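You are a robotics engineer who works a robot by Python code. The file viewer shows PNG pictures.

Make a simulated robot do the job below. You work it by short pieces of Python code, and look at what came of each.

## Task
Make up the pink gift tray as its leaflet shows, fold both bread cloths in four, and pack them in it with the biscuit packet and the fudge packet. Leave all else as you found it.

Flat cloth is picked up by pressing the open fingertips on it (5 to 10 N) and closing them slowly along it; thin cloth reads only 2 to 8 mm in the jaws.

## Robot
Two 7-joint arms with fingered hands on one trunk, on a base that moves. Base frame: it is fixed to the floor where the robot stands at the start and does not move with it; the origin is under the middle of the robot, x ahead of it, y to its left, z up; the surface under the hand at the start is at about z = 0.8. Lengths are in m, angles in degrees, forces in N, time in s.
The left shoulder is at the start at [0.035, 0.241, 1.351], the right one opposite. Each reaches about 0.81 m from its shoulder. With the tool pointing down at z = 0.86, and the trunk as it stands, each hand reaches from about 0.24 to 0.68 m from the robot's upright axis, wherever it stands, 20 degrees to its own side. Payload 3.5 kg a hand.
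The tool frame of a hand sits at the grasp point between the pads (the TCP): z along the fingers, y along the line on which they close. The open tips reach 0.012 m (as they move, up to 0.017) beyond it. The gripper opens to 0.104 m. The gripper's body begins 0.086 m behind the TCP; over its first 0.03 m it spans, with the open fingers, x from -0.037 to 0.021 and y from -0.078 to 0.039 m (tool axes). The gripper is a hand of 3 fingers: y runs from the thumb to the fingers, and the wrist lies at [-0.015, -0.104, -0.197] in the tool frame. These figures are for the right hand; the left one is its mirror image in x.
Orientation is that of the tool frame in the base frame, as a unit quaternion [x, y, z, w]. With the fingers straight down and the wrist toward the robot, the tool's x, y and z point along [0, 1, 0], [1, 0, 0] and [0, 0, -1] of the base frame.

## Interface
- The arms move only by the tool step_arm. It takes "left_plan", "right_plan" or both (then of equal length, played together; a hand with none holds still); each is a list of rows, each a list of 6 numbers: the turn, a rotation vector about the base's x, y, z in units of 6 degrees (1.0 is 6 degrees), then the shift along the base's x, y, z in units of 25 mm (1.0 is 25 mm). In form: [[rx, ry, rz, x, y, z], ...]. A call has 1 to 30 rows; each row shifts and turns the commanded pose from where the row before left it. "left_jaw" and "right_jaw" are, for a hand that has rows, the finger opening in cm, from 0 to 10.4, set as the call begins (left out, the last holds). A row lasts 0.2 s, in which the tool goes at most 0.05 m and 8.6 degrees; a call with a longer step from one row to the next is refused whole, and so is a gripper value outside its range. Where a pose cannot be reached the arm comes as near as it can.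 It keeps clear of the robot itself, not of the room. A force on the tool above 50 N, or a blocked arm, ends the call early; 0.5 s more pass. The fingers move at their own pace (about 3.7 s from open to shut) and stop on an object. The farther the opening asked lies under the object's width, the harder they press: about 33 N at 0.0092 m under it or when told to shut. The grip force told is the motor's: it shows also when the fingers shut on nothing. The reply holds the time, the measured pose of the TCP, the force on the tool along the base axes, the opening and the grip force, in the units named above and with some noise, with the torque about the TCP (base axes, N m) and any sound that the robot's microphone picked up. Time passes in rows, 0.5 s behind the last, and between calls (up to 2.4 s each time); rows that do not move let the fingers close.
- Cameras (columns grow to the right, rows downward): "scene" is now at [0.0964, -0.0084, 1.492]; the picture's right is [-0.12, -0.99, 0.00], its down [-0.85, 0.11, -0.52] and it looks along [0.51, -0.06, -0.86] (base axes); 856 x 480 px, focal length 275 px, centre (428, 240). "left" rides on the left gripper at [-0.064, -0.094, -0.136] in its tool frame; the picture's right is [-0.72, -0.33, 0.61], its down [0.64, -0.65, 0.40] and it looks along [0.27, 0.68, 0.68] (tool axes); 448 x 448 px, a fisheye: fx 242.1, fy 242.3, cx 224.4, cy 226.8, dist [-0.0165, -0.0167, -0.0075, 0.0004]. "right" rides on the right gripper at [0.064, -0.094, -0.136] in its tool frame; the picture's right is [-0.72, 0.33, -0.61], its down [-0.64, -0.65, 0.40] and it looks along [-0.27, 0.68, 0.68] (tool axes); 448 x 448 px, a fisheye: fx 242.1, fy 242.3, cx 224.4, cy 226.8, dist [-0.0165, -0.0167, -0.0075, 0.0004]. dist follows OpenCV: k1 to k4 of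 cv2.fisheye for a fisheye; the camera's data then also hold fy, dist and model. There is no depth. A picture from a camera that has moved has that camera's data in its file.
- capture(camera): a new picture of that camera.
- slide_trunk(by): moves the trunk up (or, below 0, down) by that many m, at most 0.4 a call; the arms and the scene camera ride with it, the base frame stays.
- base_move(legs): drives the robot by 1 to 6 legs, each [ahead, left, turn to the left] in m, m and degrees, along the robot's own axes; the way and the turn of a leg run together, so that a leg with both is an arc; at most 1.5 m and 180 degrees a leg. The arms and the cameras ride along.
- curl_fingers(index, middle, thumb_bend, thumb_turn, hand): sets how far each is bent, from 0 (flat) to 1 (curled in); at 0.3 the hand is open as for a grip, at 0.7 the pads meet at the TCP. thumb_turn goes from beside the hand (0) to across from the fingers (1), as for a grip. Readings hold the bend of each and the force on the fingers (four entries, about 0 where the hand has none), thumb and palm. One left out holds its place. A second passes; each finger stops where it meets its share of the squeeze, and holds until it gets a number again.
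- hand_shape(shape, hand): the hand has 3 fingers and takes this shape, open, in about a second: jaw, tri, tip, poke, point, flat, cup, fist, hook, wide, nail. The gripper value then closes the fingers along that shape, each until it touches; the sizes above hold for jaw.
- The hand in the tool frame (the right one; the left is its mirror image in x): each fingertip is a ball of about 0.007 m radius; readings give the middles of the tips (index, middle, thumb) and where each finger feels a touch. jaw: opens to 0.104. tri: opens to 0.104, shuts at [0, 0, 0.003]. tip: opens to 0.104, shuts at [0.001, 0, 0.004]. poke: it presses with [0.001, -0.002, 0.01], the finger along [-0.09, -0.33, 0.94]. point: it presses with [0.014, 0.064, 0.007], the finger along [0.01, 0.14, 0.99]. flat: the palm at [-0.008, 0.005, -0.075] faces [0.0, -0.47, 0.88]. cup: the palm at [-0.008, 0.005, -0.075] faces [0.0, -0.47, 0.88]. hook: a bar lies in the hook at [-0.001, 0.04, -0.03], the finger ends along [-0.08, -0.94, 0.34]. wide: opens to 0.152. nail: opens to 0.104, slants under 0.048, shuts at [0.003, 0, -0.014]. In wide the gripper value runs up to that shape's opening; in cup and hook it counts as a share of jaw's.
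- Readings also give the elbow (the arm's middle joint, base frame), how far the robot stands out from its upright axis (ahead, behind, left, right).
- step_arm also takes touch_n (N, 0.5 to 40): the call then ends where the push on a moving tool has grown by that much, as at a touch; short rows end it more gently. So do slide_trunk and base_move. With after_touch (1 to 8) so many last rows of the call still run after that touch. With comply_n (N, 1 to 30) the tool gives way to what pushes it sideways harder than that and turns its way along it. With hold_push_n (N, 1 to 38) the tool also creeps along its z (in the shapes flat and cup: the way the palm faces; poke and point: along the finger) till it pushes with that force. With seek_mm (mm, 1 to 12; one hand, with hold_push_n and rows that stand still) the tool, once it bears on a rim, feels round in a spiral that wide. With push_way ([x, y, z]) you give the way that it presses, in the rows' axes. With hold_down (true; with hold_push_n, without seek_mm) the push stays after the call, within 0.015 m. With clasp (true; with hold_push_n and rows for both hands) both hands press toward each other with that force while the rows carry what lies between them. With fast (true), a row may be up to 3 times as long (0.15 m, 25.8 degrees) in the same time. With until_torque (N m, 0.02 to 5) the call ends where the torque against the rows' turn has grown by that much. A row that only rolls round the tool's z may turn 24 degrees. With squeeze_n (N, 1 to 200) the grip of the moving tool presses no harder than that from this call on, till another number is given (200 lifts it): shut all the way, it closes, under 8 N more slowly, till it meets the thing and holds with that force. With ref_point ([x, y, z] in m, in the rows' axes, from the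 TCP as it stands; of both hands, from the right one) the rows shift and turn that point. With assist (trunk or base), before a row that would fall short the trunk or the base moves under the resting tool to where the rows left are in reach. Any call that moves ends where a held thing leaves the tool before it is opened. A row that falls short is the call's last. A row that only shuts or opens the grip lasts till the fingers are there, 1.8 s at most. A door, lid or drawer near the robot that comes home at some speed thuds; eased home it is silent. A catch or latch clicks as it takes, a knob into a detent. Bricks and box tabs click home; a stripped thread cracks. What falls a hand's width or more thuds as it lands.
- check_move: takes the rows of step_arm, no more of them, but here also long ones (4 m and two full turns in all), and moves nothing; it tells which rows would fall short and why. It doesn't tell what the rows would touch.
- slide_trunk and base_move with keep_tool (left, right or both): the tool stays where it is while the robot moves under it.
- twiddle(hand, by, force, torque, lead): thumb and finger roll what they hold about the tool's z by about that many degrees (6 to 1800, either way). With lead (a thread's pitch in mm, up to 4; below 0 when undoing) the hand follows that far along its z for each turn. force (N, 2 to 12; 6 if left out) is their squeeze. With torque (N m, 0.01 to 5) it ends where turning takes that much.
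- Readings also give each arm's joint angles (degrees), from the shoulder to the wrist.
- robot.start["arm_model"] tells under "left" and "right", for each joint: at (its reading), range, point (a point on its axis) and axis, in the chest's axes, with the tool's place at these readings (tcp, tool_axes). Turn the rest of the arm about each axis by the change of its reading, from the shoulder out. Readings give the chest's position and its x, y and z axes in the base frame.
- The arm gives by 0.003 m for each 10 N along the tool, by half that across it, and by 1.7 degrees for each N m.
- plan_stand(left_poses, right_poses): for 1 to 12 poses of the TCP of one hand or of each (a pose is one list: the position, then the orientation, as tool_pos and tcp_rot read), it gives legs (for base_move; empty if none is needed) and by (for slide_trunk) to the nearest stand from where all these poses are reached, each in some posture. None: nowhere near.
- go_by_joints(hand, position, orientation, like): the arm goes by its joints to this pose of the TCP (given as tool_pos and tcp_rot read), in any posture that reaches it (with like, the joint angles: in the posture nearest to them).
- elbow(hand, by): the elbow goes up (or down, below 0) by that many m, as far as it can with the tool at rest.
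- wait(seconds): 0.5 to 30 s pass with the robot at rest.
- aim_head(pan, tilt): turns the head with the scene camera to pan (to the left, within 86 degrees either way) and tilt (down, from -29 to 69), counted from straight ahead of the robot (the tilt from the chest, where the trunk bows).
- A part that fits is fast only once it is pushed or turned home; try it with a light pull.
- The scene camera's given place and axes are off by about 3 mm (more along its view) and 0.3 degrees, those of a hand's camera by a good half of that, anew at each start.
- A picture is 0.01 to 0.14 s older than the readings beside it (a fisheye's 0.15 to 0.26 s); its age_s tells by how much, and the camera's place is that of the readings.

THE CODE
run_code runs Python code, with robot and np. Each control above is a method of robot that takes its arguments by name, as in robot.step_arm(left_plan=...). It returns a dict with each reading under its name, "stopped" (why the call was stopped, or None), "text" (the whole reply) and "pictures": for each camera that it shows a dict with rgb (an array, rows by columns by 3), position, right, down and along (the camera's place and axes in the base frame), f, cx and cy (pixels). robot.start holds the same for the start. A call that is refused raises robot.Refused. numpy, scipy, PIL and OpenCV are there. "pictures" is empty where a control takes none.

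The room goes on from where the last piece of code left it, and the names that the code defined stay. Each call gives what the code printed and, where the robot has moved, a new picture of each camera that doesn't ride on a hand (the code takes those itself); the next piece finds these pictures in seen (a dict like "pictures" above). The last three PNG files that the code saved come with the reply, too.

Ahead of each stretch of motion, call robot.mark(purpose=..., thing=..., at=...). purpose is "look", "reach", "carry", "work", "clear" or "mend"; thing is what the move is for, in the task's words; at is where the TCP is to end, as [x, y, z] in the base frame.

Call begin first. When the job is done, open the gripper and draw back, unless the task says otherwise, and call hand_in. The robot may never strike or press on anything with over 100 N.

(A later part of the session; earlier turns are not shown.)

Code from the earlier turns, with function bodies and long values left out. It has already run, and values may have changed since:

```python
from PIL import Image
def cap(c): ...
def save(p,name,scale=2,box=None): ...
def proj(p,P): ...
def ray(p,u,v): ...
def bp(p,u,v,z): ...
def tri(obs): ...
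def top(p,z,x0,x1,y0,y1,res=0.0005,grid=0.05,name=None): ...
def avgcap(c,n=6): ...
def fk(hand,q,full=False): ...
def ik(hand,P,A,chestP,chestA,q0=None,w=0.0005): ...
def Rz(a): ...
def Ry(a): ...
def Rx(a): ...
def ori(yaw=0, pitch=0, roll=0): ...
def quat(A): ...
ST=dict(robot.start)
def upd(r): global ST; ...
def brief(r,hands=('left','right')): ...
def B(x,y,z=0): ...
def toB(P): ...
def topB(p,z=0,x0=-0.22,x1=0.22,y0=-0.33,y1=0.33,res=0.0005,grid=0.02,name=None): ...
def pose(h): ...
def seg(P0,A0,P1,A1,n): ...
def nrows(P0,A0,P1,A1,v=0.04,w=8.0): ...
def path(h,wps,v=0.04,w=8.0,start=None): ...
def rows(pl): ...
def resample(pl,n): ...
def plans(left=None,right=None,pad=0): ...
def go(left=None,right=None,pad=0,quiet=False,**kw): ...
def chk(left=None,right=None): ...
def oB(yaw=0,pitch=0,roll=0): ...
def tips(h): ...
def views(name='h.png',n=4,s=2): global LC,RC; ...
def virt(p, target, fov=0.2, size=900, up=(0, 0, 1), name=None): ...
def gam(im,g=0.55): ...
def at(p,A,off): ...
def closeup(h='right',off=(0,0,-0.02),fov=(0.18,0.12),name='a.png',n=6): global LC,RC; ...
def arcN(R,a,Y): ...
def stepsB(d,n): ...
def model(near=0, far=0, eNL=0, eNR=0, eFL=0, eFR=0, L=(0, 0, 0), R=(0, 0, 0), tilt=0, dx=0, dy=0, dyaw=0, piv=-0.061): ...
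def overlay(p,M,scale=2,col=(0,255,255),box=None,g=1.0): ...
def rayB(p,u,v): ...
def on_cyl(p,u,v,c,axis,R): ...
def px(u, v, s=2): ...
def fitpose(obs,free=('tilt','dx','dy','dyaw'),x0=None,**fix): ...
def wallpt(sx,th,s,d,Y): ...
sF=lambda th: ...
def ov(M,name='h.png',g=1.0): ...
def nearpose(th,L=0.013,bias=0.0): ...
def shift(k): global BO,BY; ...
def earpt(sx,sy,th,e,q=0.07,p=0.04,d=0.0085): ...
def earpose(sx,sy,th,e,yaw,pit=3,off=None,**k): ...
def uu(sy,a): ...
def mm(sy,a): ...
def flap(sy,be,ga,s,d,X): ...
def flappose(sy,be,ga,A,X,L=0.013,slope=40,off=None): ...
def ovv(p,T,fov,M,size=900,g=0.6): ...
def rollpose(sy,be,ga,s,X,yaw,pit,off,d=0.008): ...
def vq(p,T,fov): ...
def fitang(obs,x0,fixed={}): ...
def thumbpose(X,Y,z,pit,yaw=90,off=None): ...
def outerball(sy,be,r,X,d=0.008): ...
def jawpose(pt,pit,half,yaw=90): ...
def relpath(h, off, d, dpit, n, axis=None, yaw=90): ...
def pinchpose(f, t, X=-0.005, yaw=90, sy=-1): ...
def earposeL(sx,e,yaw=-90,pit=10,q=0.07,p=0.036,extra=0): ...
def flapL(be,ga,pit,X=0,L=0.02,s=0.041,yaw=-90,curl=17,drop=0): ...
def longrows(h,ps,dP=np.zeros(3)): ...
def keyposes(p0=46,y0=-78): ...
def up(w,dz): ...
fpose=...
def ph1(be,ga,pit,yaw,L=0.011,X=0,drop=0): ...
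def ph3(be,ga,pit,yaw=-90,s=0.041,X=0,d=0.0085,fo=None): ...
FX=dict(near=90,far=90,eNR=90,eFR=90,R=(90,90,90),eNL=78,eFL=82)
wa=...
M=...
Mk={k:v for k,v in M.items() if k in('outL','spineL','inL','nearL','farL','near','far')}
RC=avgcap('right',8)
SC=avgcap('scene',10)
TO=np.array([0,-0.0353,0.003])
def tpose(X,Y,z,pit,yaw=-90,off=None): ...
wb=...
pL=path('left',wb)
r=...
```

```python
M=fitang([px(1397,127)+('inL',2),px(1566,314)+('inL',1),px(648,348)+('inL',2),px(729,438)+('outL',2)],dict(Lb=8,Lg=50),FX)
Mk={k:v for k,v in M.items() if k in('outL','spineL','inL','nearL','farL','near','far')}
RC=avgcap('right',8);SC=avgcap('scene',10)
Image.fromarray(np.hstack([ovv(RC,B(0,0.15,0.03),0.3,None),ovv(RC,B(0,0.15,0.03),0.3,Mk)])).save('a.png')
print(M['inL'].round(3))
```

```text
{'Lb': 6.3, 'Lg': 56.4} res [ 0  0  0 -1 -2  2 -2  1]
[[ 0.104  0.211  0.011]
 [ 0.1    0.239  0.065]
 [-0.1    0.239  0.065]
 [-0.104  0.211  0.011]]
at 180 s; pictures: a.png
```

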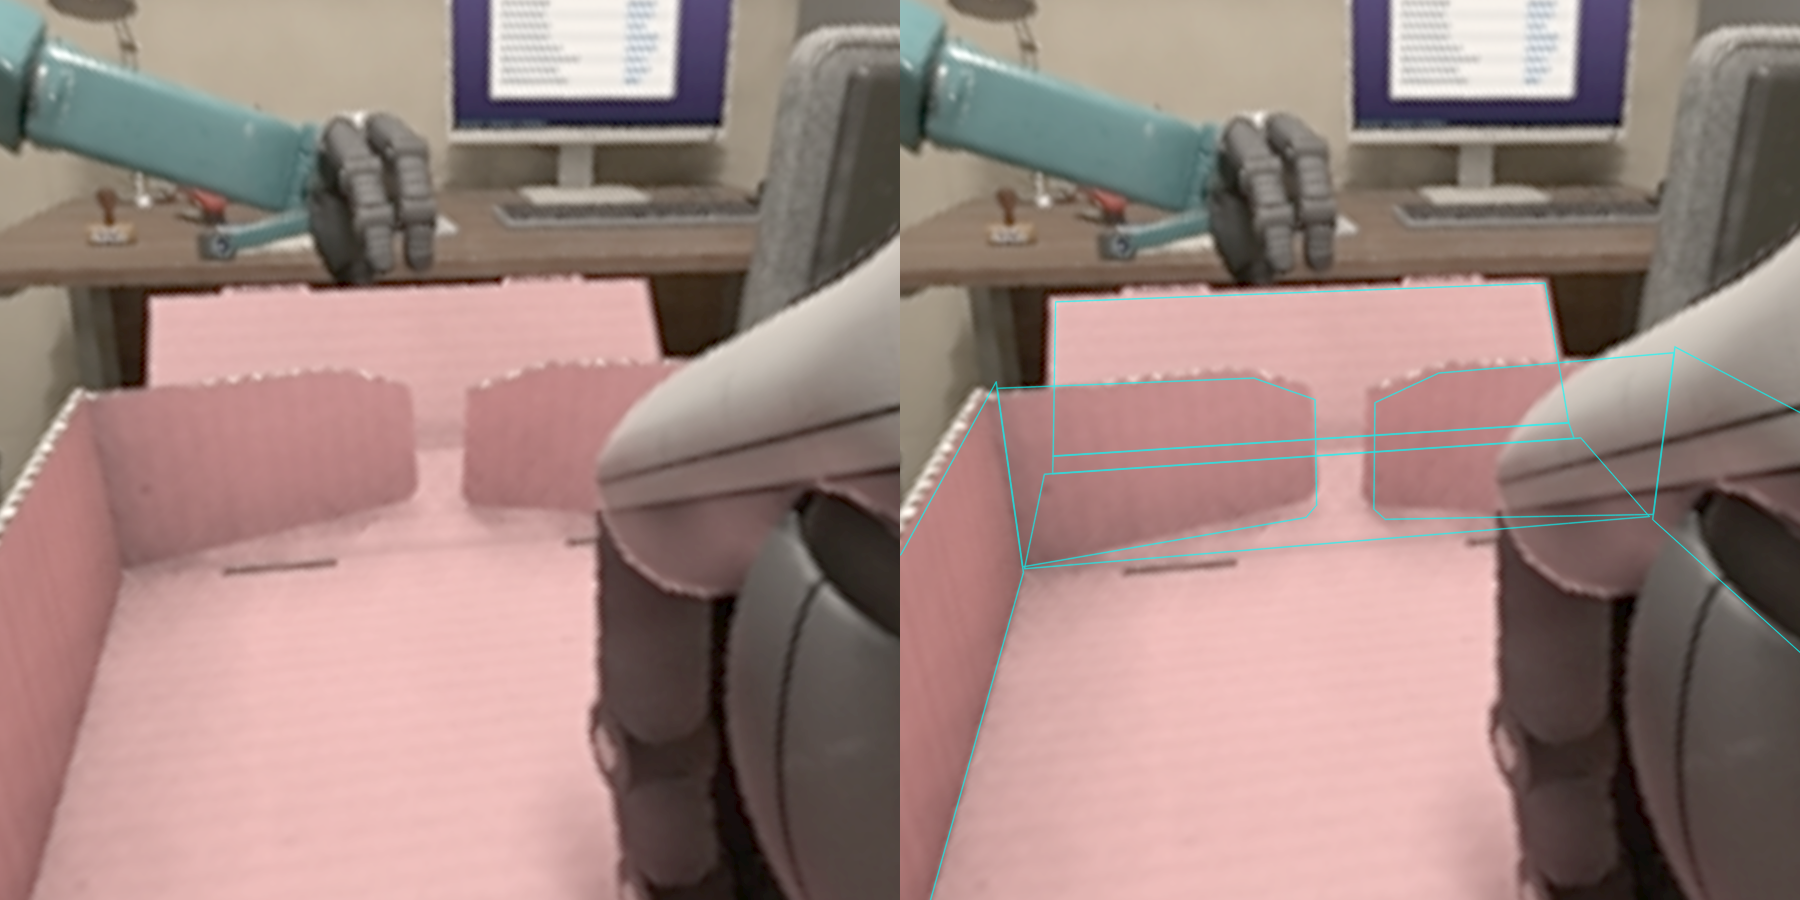

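```python
FO=np.array([0.0025,0.029,0.0038]);TO=np.array([0,-0.0305,0.003])
def cfg(be,r,pit,yaw=-90,X=-0.002): A=oB(yaw,pit);return at(outerball(1,be,r,X),A,TO),A
wc=[fpose(0,0.253,0.055,54,-85)+(0.016,),fpose(0,0.236,0.054,54,-86)+(0.016,),fpose(0,0.220,0.059,55,-87)+(0.016,),fpose(0,0.203,0.064,58,-88)+(0.016,),fpose(0,0.187,0.066,62,-89)+(0.016,),fpose(0,0.178,0.067,64,-90)+(0.01,)]
wd=[cfg(24,0.061,64)+(0.005,),cfg(32,0.060,57)+(0.005,),cfg(42,0.059,47)+(0.005,)]
for w in wc+wd: print(toB(w[0]+w[1]@FO).round(3),toB(w[0]+w[1]@TO).round(3))
r=chk(path('left',wc+wd))
if 'every row' in r['text']:
    robot.mark(purpose='work',thing='left end wall of the pink gift tray',at=wd[-1][0].tolist())
    r=go(path('left',wc),left_jaw=4.4)
    print(tips('left'),ST['left_fingertips'],ST['left_touch'])
    views()
```

```text
[0.    0.253 0.055] [-0.006  0.288  0.007]
[-0.     0.236  0.054] [-0.005  0.271  0.006]
[-0.     0.22   0.059] [-0.004  0.255  0.011]
[0.    0.203 0.064] [-0.004  0.235  0.014]
[-0.     0.187  0.066] [-0.003  0.216  0.014]
[0.    0.178 0.067] [-0.003  0.205  0.014]
[0.001 0.175 0.071] [-0.002  0.201  0.018]
[0.001 0.165 0.074] [-0.002  0.198  0.025]
[0.001 0.151 0.077] [-0.002  0.192  0.034]
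every row is in reach
left fingertips at the last pose, as now bent (base frame): [[0.459, -0.002, 0.879], [0.476, -0.001, 0.88], [0.46, 0.043, 0.833]]
t 182.2 stopped: None
  left pos [0.4588, 0.0443, 0.8441] F [1.6, 2.1, -3.9] T [-0.72, -0.01, -0.37] open 0.0438 grip 0.0 ff [0.0, 2.3, 0.0, 0.0, 0.3, 0.0]
[[-0.0081  0.178   0.0671]
 [ 0.0091  0.1793  0.0668]
 [-0.002   0.2052  0.014 ]] [[-0.0059, 0.0294, 0.0045], [0.0113, 0.0286, 0.0035], [0.0002, -0.0302, 0.0032]] [None, [0.0071, 0.0258, 0.0113], [0.0007, -0.023, 0.0054]]
at 182 s; pictures: scene, h.png
```

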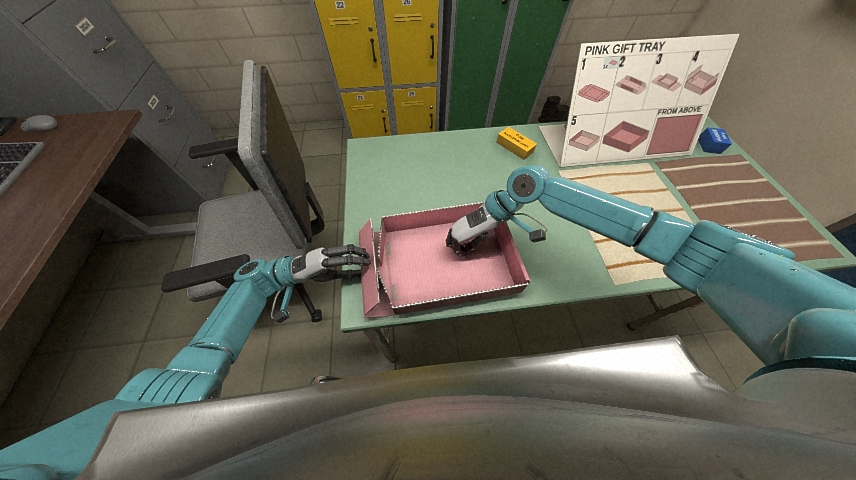

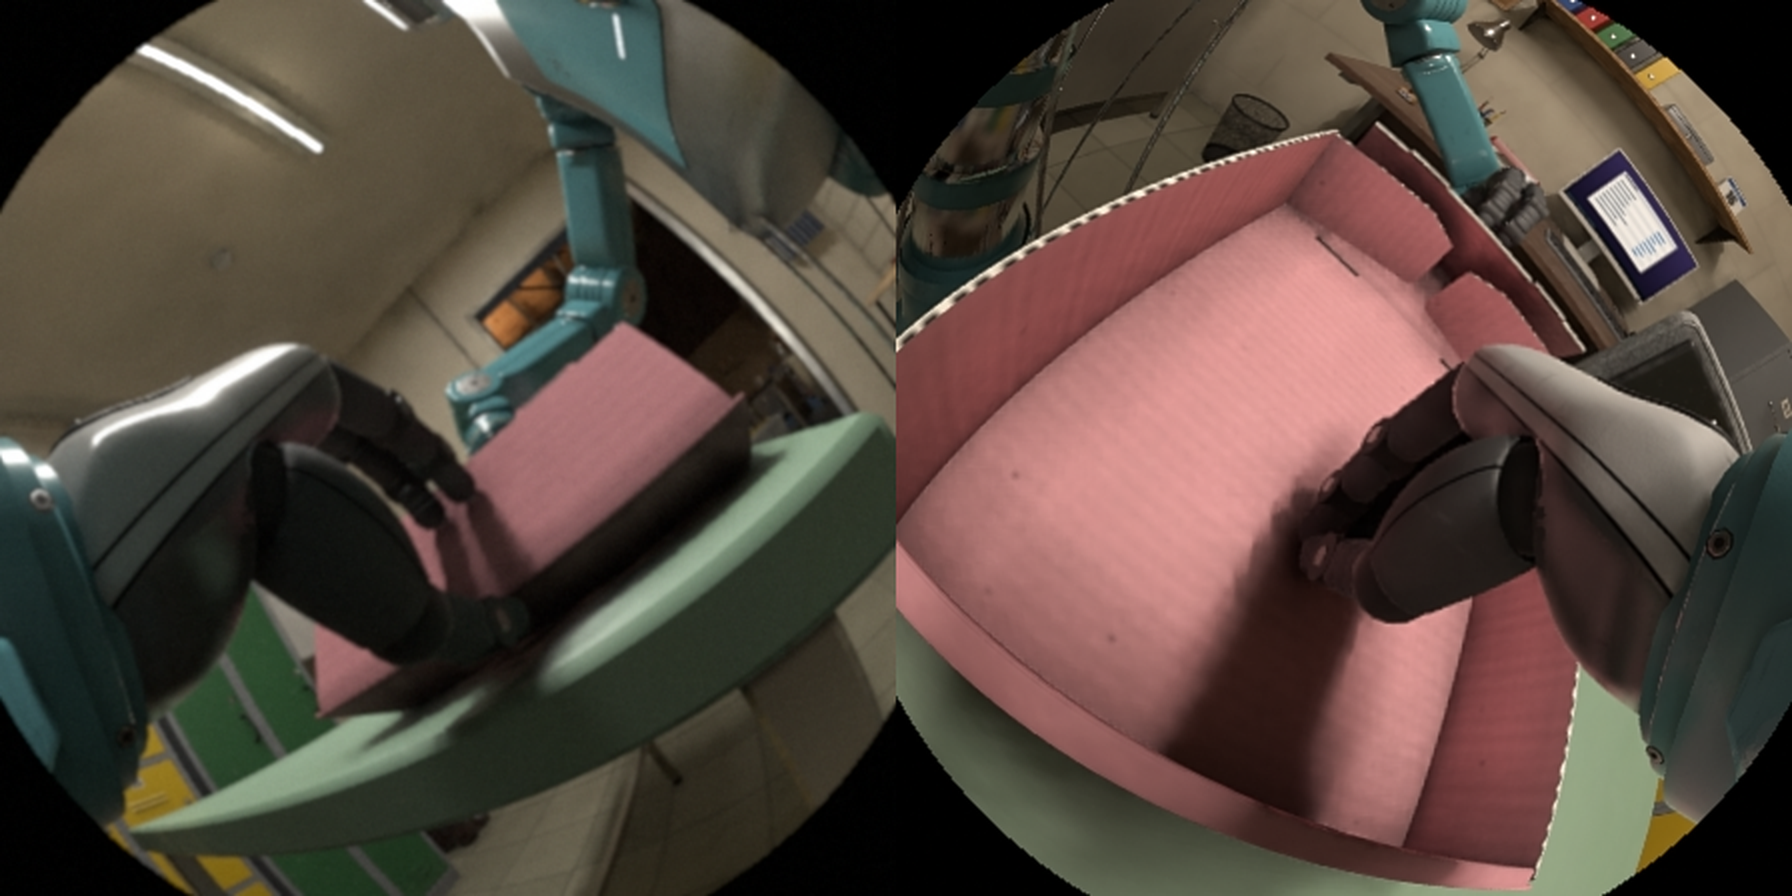

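```python
wd=[cfg(24,0.060,64)+(0.005,),cfg(32,0.059,57)+(0.005,),cfg(42,0.058,47)+(0.005,)]
pL=path('left',wd)
r=chk(pL)
if 'every row' in r['text']:
    r=go(pL,touch_n=9);brief(r,['right'])
    print(tips('left'),ST['left_touch'])
    views()
```

```text
every row is in reach
left fingertips at the last pose, as now bent (base frame): [[0.459, -0.003, 0.877], [0.476, 0.001, 0.877], [0.46, 0.039, 0.835]]
t 184.1 stopped: None
  left pos [0.4621, 0.0212, 0.8579] F [3.4, 1.3, -2.0] T [-0.48, 0.15, -0.38] open 0.0328 grip 4.5 ff [3.5, 0.1, 0.1, 0.0, 2.3, 0.0]
t 184.1 stopped: None
  right pos [0.5031, -0.1915, 0.8128] F [-0.1, -3.6, 23.4] T [-0.08, 0.15, 0.01] open 0.0058 grip 10.0 ff [16.2, 0.0, 0.1, 0.0, 22.3, 0.0]
[[-0.0067  0.1558  0.0683]
 [ 0.009   0.156   0.0702]
 [-0.002   0.1835  0.042 ]] [[-0.0084, 0.0196, 0.0106], None, [0.0, -0.0131, 0.0018]]
at 184 s; pictures: scene, h.png
```

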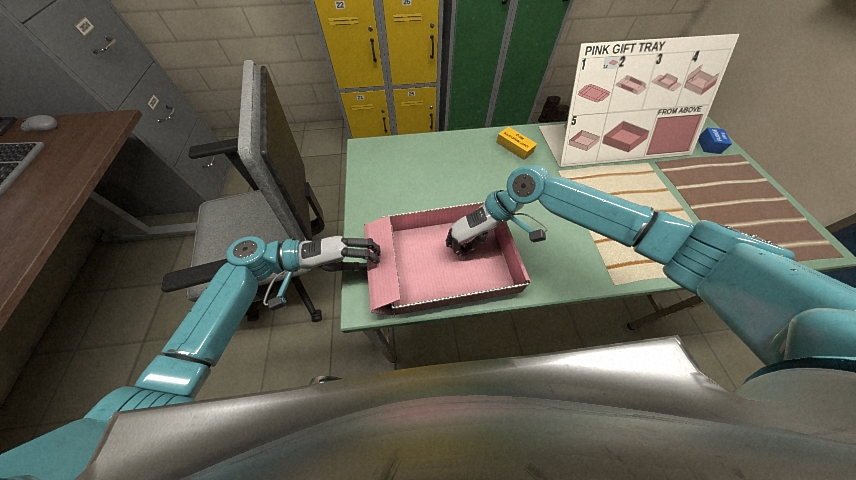

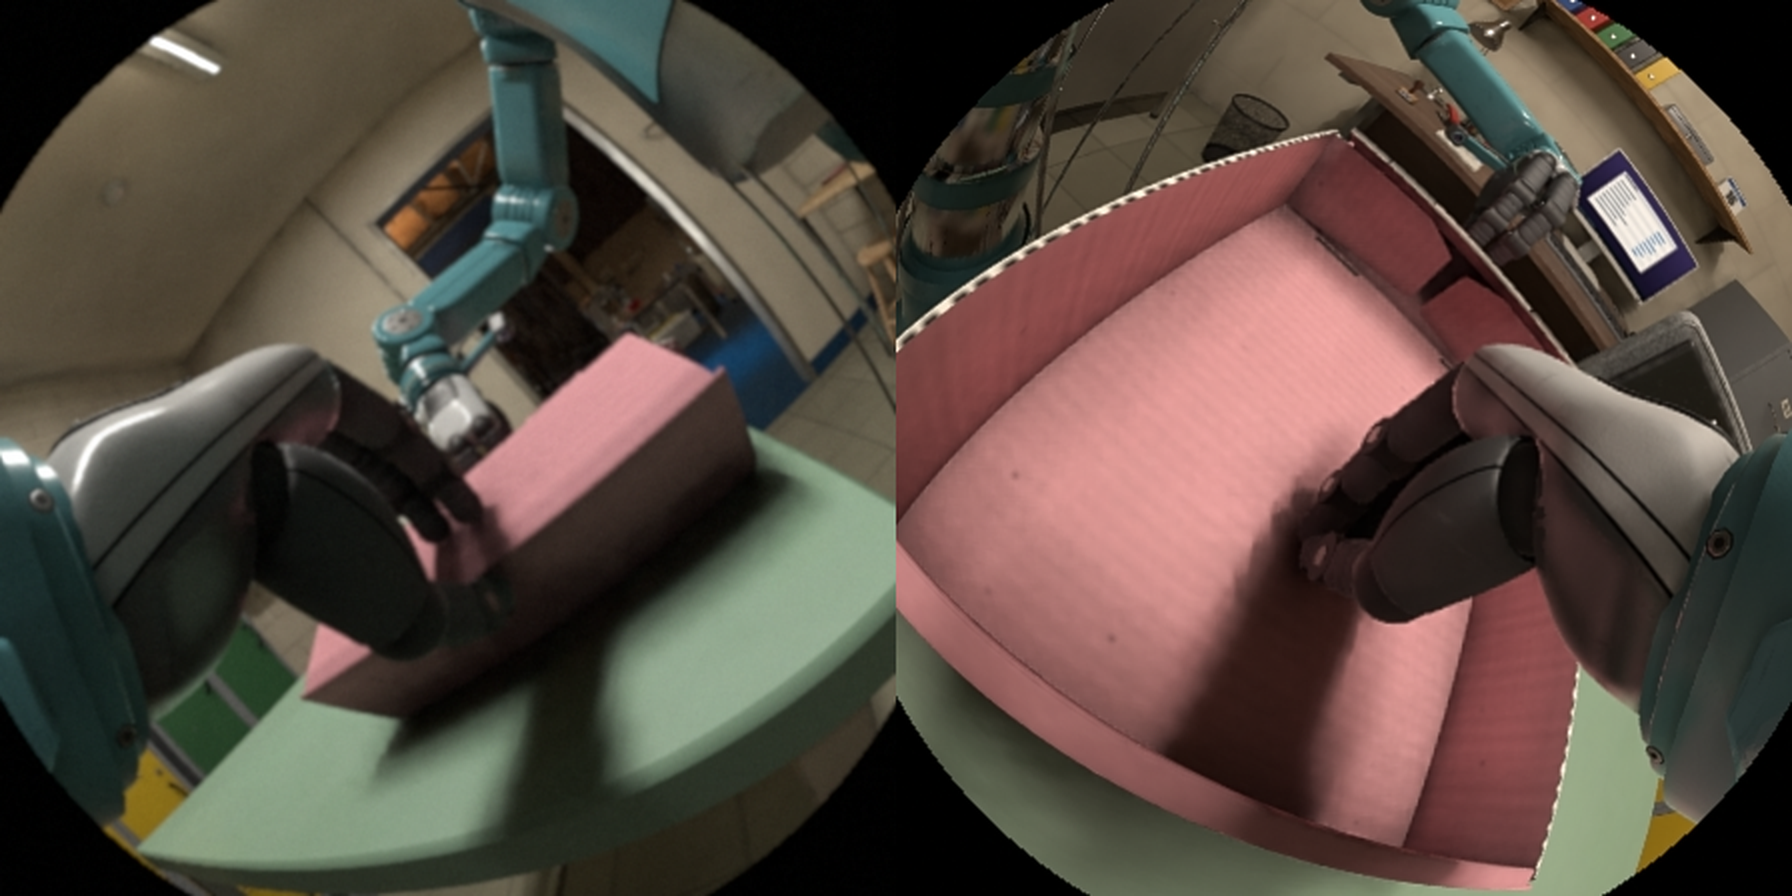

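```python
FX.update(eNL=87,eFL=88,near=87,far=88)
M=fitang([px(1353,131)+('inL',2),px(630,335)+('inL',2),px(722,369)+('outL',2),px(303,697)+('outL',1)],dict(Lb=52,L1=75,L2=40),FX)
Mk={k:v for k,v in M.items() if k in('outL','spineL','inL','nearL','farL','near','far')}
RC=avgcap('right',8);SC=avgcap('scene',10)
Image.fromarray(np.hstack([ovv(RC,B(-0.04,0.14,0.04),0.2,None),ovv(RC,B(-0.04,0.14,0.04),0.2,Mk)])).save('a.png')
Image.fromarray(np.hstack([ovv(SC,B(0,0.15,0.03),0.3,None),ovv(SC,B(0,0.15,0.03),0.3,Mk)])).save('b.png')
print(M['inL'].round(3),ST['left_fingertips'])
```

```text
{'Lb': 51.0, 'L1': 81.1, 'L2': 29.0} res [ 1  0 -1  3 -2  2 -1  0]
[[ 0.104  0.176  0.055]
 [ 0.1    0.12   0.074]
 [-0.1    0.12   0.074]
 [-0.104  0.176  0.055]] [[-0.0048, 0.0195, 0.0034], [0.0109, 0.0207, 0.0018], [-0.0001, -0.0186, 0.0012]]
at 184 s; pictures: a.png, b.png
```

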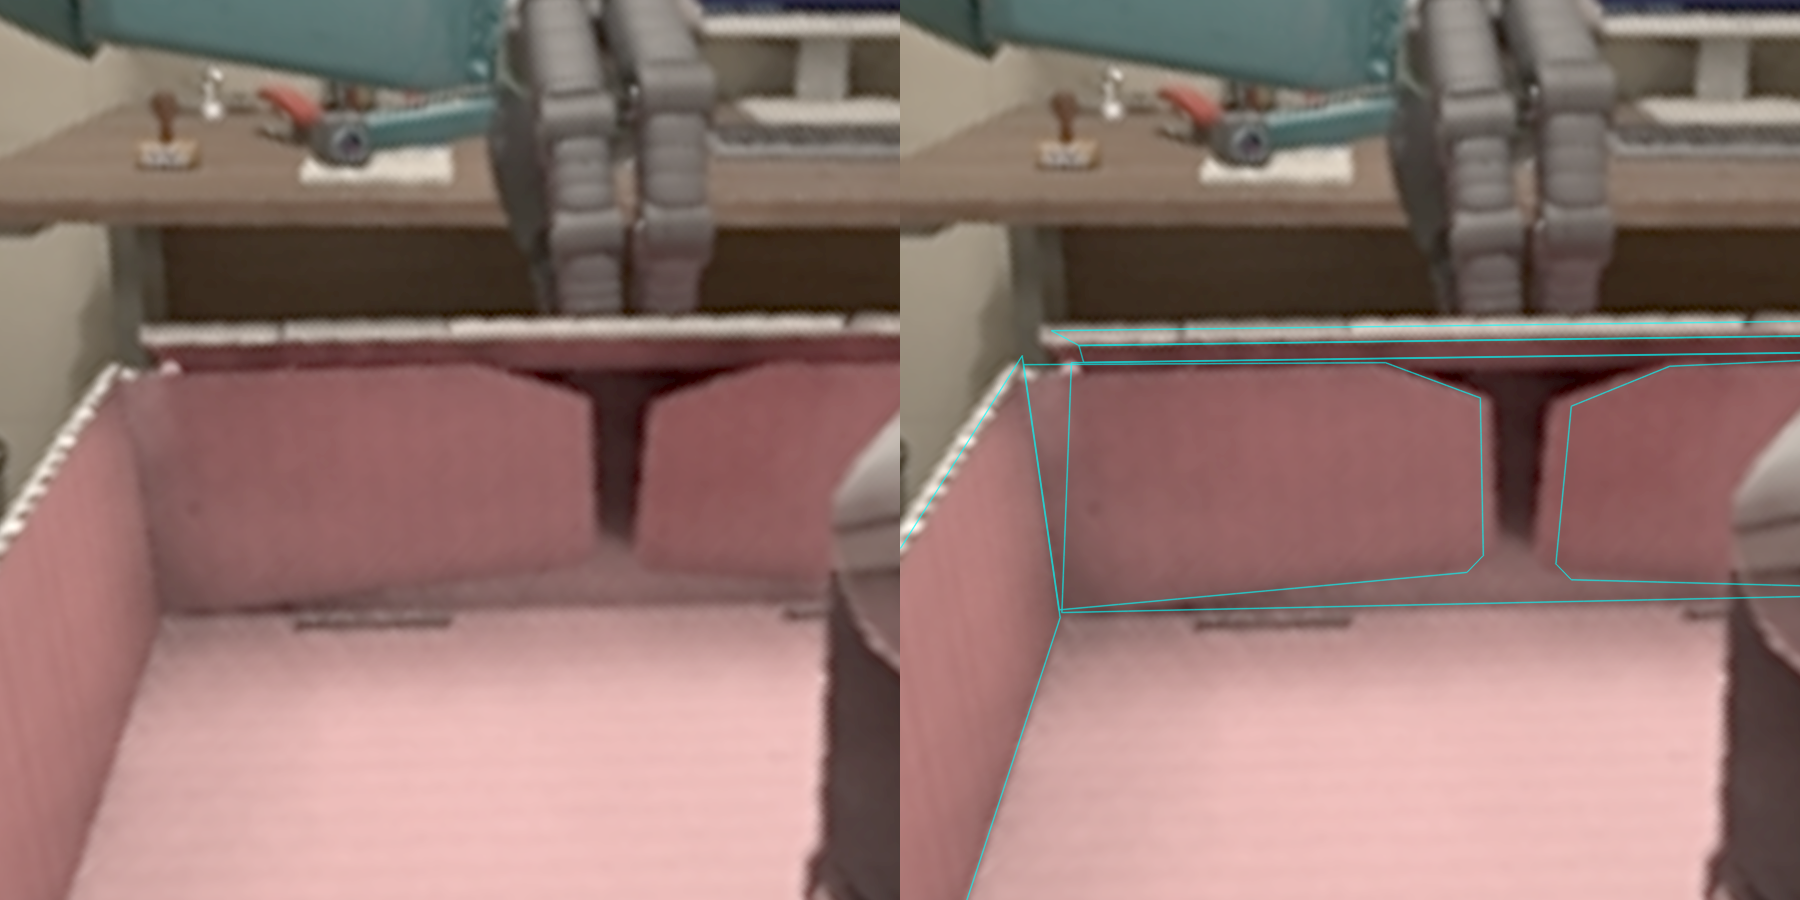

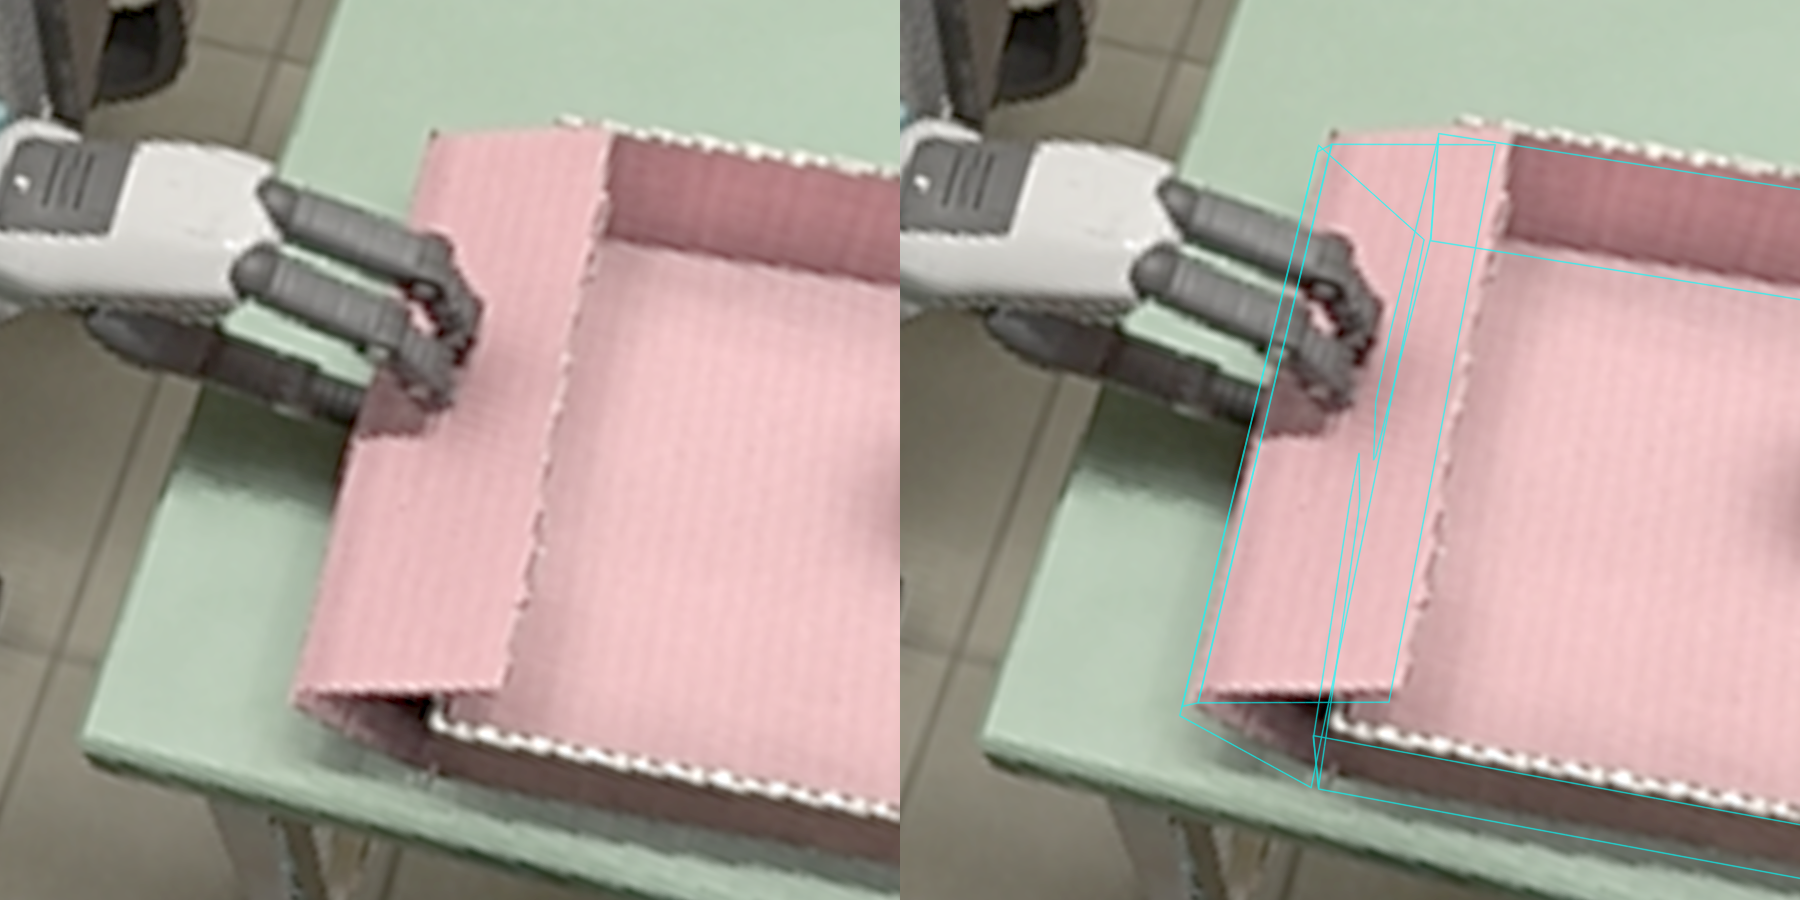

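```python
def pinchL(f,t,X=-0.002):
    f=np.array(f);t=np.array(t);d=f-t;pit=np.degrees(np.arctan2(d[1],abs(d[0])));m=(f+t)/2
    A=oB(-90,pit);return at(B(X,m[0],m[1]),A,np.array([0,0,0.003])),A
we=[pinchL((0.131,0.073),(0.175,0.044))+(0.006,),pinchL((0.113,0.066),(0.163,0.046))+(0.007,),pinchL((0.1005,0.051),(0.154,0.0455))+(0.007,),pinchL((0.101,0.040),(0.1535,0.036))+(0.006,)]
pL=path('left',we)
robot.mark(purpose='work',thing='left inner wall of the pink gift tray',at=we[-1][0].tolist())
r=chk(pL)
if 'every row' in r['text']:
    r=go(pL,left_jaw=4.0,touch_n=12);brief(r,['right'])
    print(tips('left'),ST['left_touch'],ST['left_fingertips'])
    views()
```

```text
every row is in reach
left fingertips at the last pose, as now bent (base frame): [[0.465, -0.041, 0.841], [0.481, -0.041, 0.841], [0.465, -0.001, 0.839]]
t 186.4 stopped: stopped in row 7 (left hand): the force on the tool changed by as much as was asked; the commanded pose now lies on the row's line, as far along as the tool got
  left pos [0.4652, -0.0025, 0.8666] F [0.0, 3.2, 1.1] T [-0.32, 0.08, -0.07] open 0.0371 grip 9.5 ff [6.5, 1.4, 0.1, 0.0, 7.7, 0.0]
t 186.4 stopped: stopped in row 7 (left hand): the force on the tool changed by as much as was asked; the commanded pose now lies on the row's line, as far along as the tool got
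  right pos [0.5031, -0.1915, 0.8128] F [-0.1, -3.4, 24.5] T [-0.15, 0.18, 0.02] open 0.0058 grip 9.5 ff [16.9, 0.0, 0.0, 0.0, 23.3, 0.0]
[[-0.0083  0.1256  0.072 ]
 [ 0.0087  0.1238  0.0736]
 [-0.0015  0.171   0.0502]] [[-0.0091, 0.0245, 0.0121], [0.0093, 0.0226, 0.0106], [-0.0007, -0.0231, 0.0038]] [[-0.0065, 0.0228, 0.0037], [0.0105, 0.0251, 0.0031], [0.0002, -0.0275, 0.0029]]
at 186 s; pictures: scene, h.png
```

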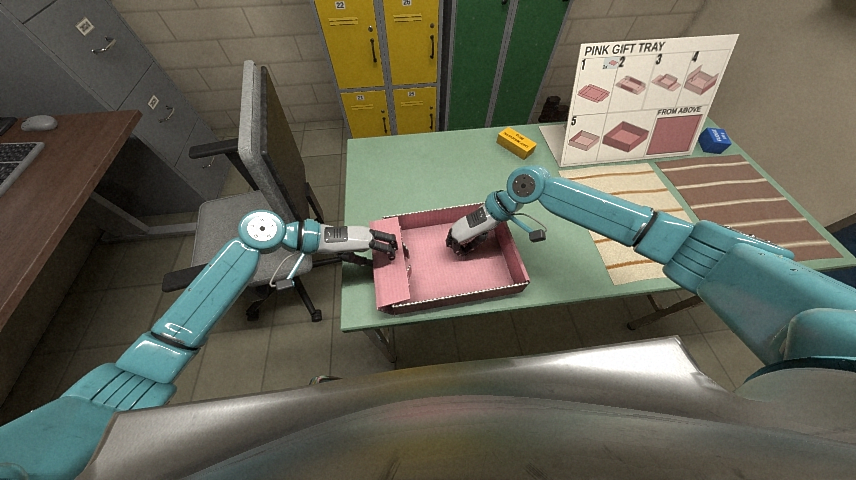

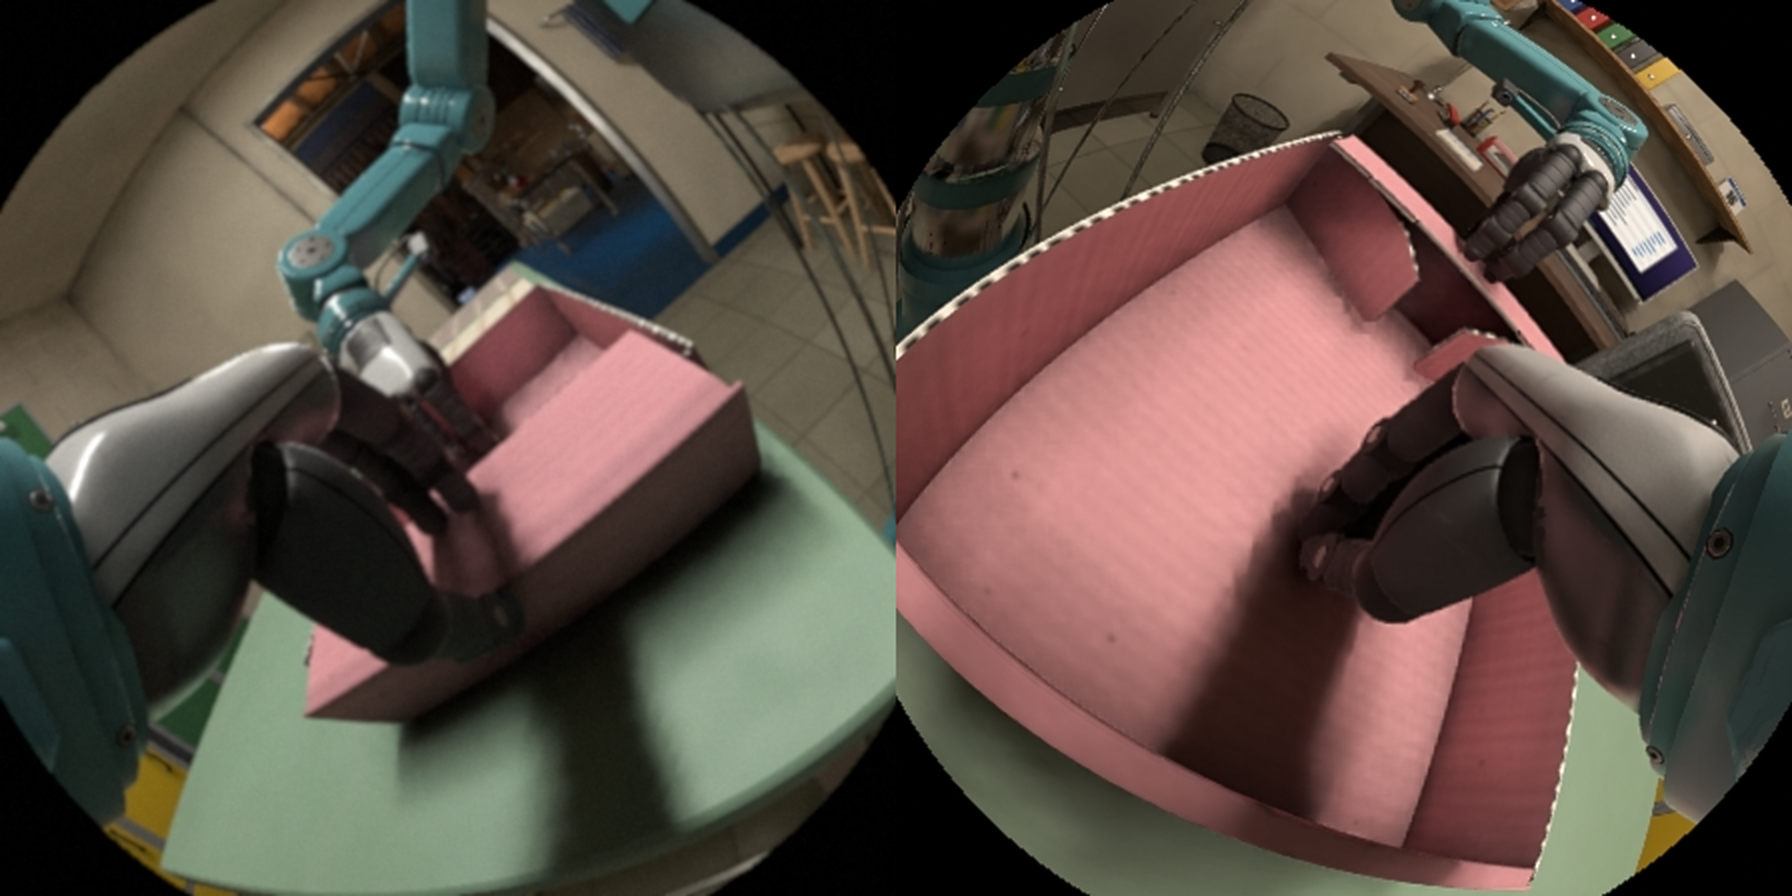

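```python
print(ST['left_bend'])
TO=np.array([0,-0.027,0.003])
wf=[tpose(-0.002,0.170,0.050,35)+(0.006,),tpose(-0.002,0.169,0.051,43)+(0.006,),tpose(-0.002,0.166,0.052,43)+(0.003,),tpose(-0.002,0.157,0.054,37)+(0.005,)]
pL=path('left',wf)
robot.mark(purpose='mend',thing='left inner wall of the pink gift tray',at=wf[-1][0].tolist())
r=chk(pL)
if 'every row' in r['text']:
    r=go(pL,touch_n=None) if False else go(pL);brief(r,['right'])
    print(tips('left'),ST['left_touch'],ST['left_fingertips'],ST['left_bend'])
    views()
```

```text
[0.58, 0.57, 0.55, 1.0]
every row is in reach
left fingertips at the last pose, as now bent (base frame): [[0.464, -0.035, 0.885], [0.481, -0.034, 0.886], [0.465, 0.007, 0.855]]
t 188.5 stopped: None
  left pos [0.4671, -0.0131, 0.8739] F [0.1, 1.5, -0.2] T [-0.21, 0.12, -0.17] open 0.0377 grip 0.1 ff [0.0, 0.9, 0.1, 0.0, 1.7, 0.1]
t 188.5 stopped: None
  right pos [0.5031, -0.1915, 0.8128] F [0.0, -4.0, 24.7] T [-0.07, 0.17, -0.01] open 0.0058 grip 9.8 ff [16.7, 0.0, 0.0, 0.1, 23.7, 0.0]
[[-0.0071  0.1163  0.0829]
 [ 0.0094  0.1127  0.0852]
 [-0.0009  0.1571  0.0535]] [None, [0.0083, 0.0249, 0.0117], [-0.0002, -0.0221, 0.0063]] [[-0.0058, 0.0228, 0.004], [0.0107, 0.027, 0.0044], [0.0002, -0.0275, 0.0029]] [0.58, 0.55, 0.55, 1.0]
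at 188 s; pictures: scene, h.png
```

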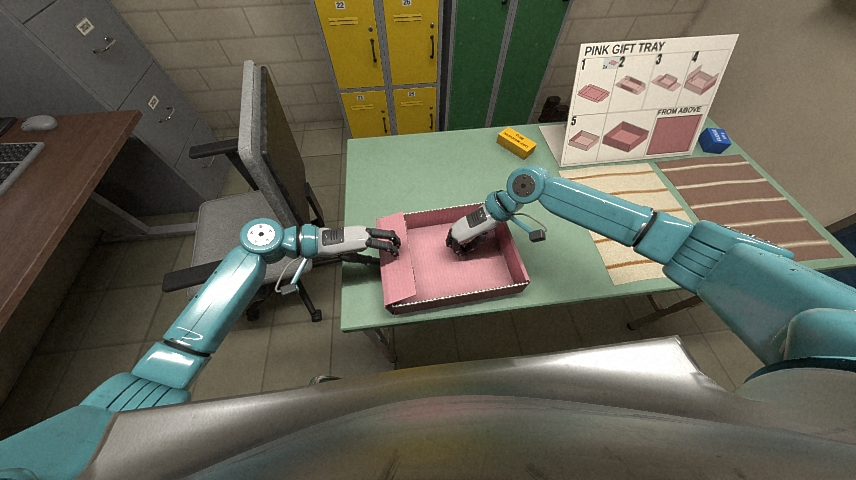

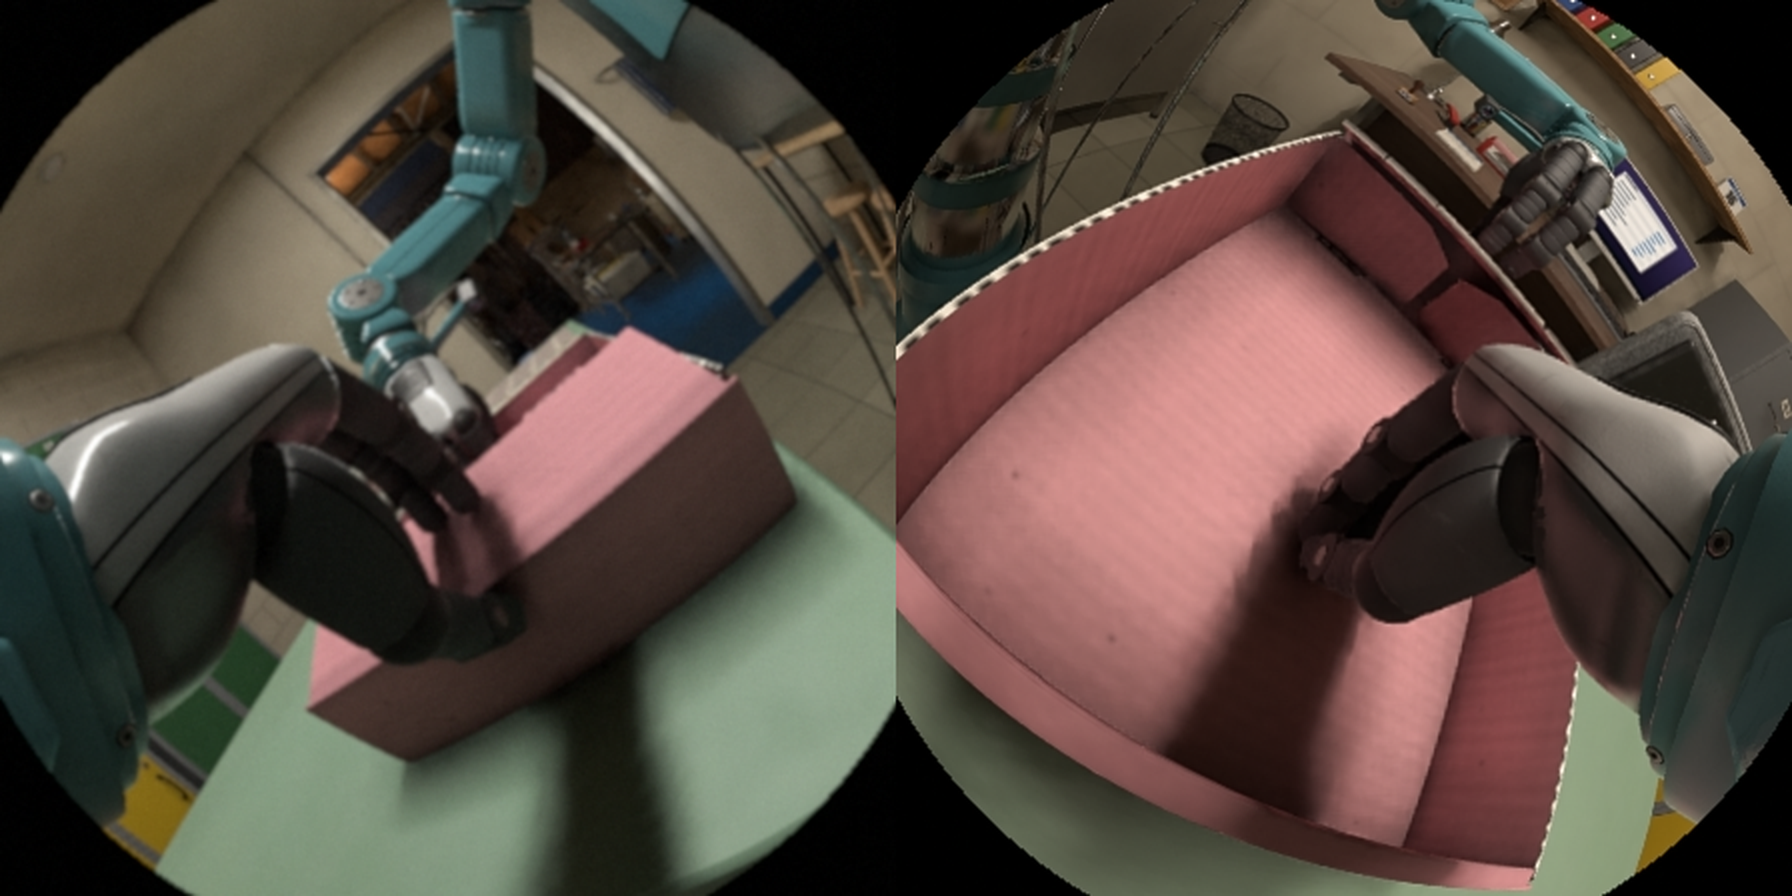

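```python
wg=[tpose(-0.002,0.1535,0.053,31)+(0.006,),tpose(-0.002,0.153,0.050,18)+(0.006,),tpose(-0.002,0.153,0.045,6)+(0.006,),tpose(-0.002,0.153,0.038,0)+(0.006,),tpose(-0.002,0.153,0.030,0)+(0.005,)]
pL=path('left',wg)
robot.mark(purpose='work',thing='left inner wall of the pink gift tray',at=wg[-1][0].tolist())
r=chk(pL)
if 'every row' in r['text']:
    r=go(pL,touch_n=14);brief(r,['right'])
    print(tips('left'),ST['left_touch'],ST['left_fingertips'],ST['left_bend'])
    views()
```

```text
every row is in reach
left fingertips at the last pose, as now bent (base frame): [[0.465, -0.048, 0.83], [0.482, -0.05, 0.83], [0.464, 0.003, 0.832]]
t 190.9 stopped: stopped in row 8 (left hand): the held thing left the tool; the commanded pose is now the measured one
  left pos [0.4679, -0.0268, 0.8424] F [0.0, -1.4, 2.9] T [-0.07, -0.08, 0.04] open 0.04 grip 0.1 ff [0.5, 2.5, 0.1, 0.1, 0.1, 0.0]
t 190.9 stopped: stopped in row 8 (left hand): the held thing left the tool; the commanded pose is now the measured one
  right pos [0.5031, -0.1914, 0.8128] F [0.4, -3.5, 24.4] T [-0.08, 0.23, 0.03] open 0.0058 grip 10.2 ff [16.8, 0.0, 0.0, 0.0, 23.2, 0.0]
[[-0.0085  0.0948  0.0368]
 [ 0.0088  0.0957  0.0367]
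 [-0.0021  0.1507  0.038 ]] [[-0.0055, 0.0228, 0.0094], [0.0135, 0.026, 0.0105], None] [[-0.0065, 0.0284, 0.004], [0.0108, 0.0276, 0.0042], [0.0002, -0.0275, 0.0029]] [0.54, 0.54, 0.55, 1.0]
at 191 s; pictures: scene, h.png
```

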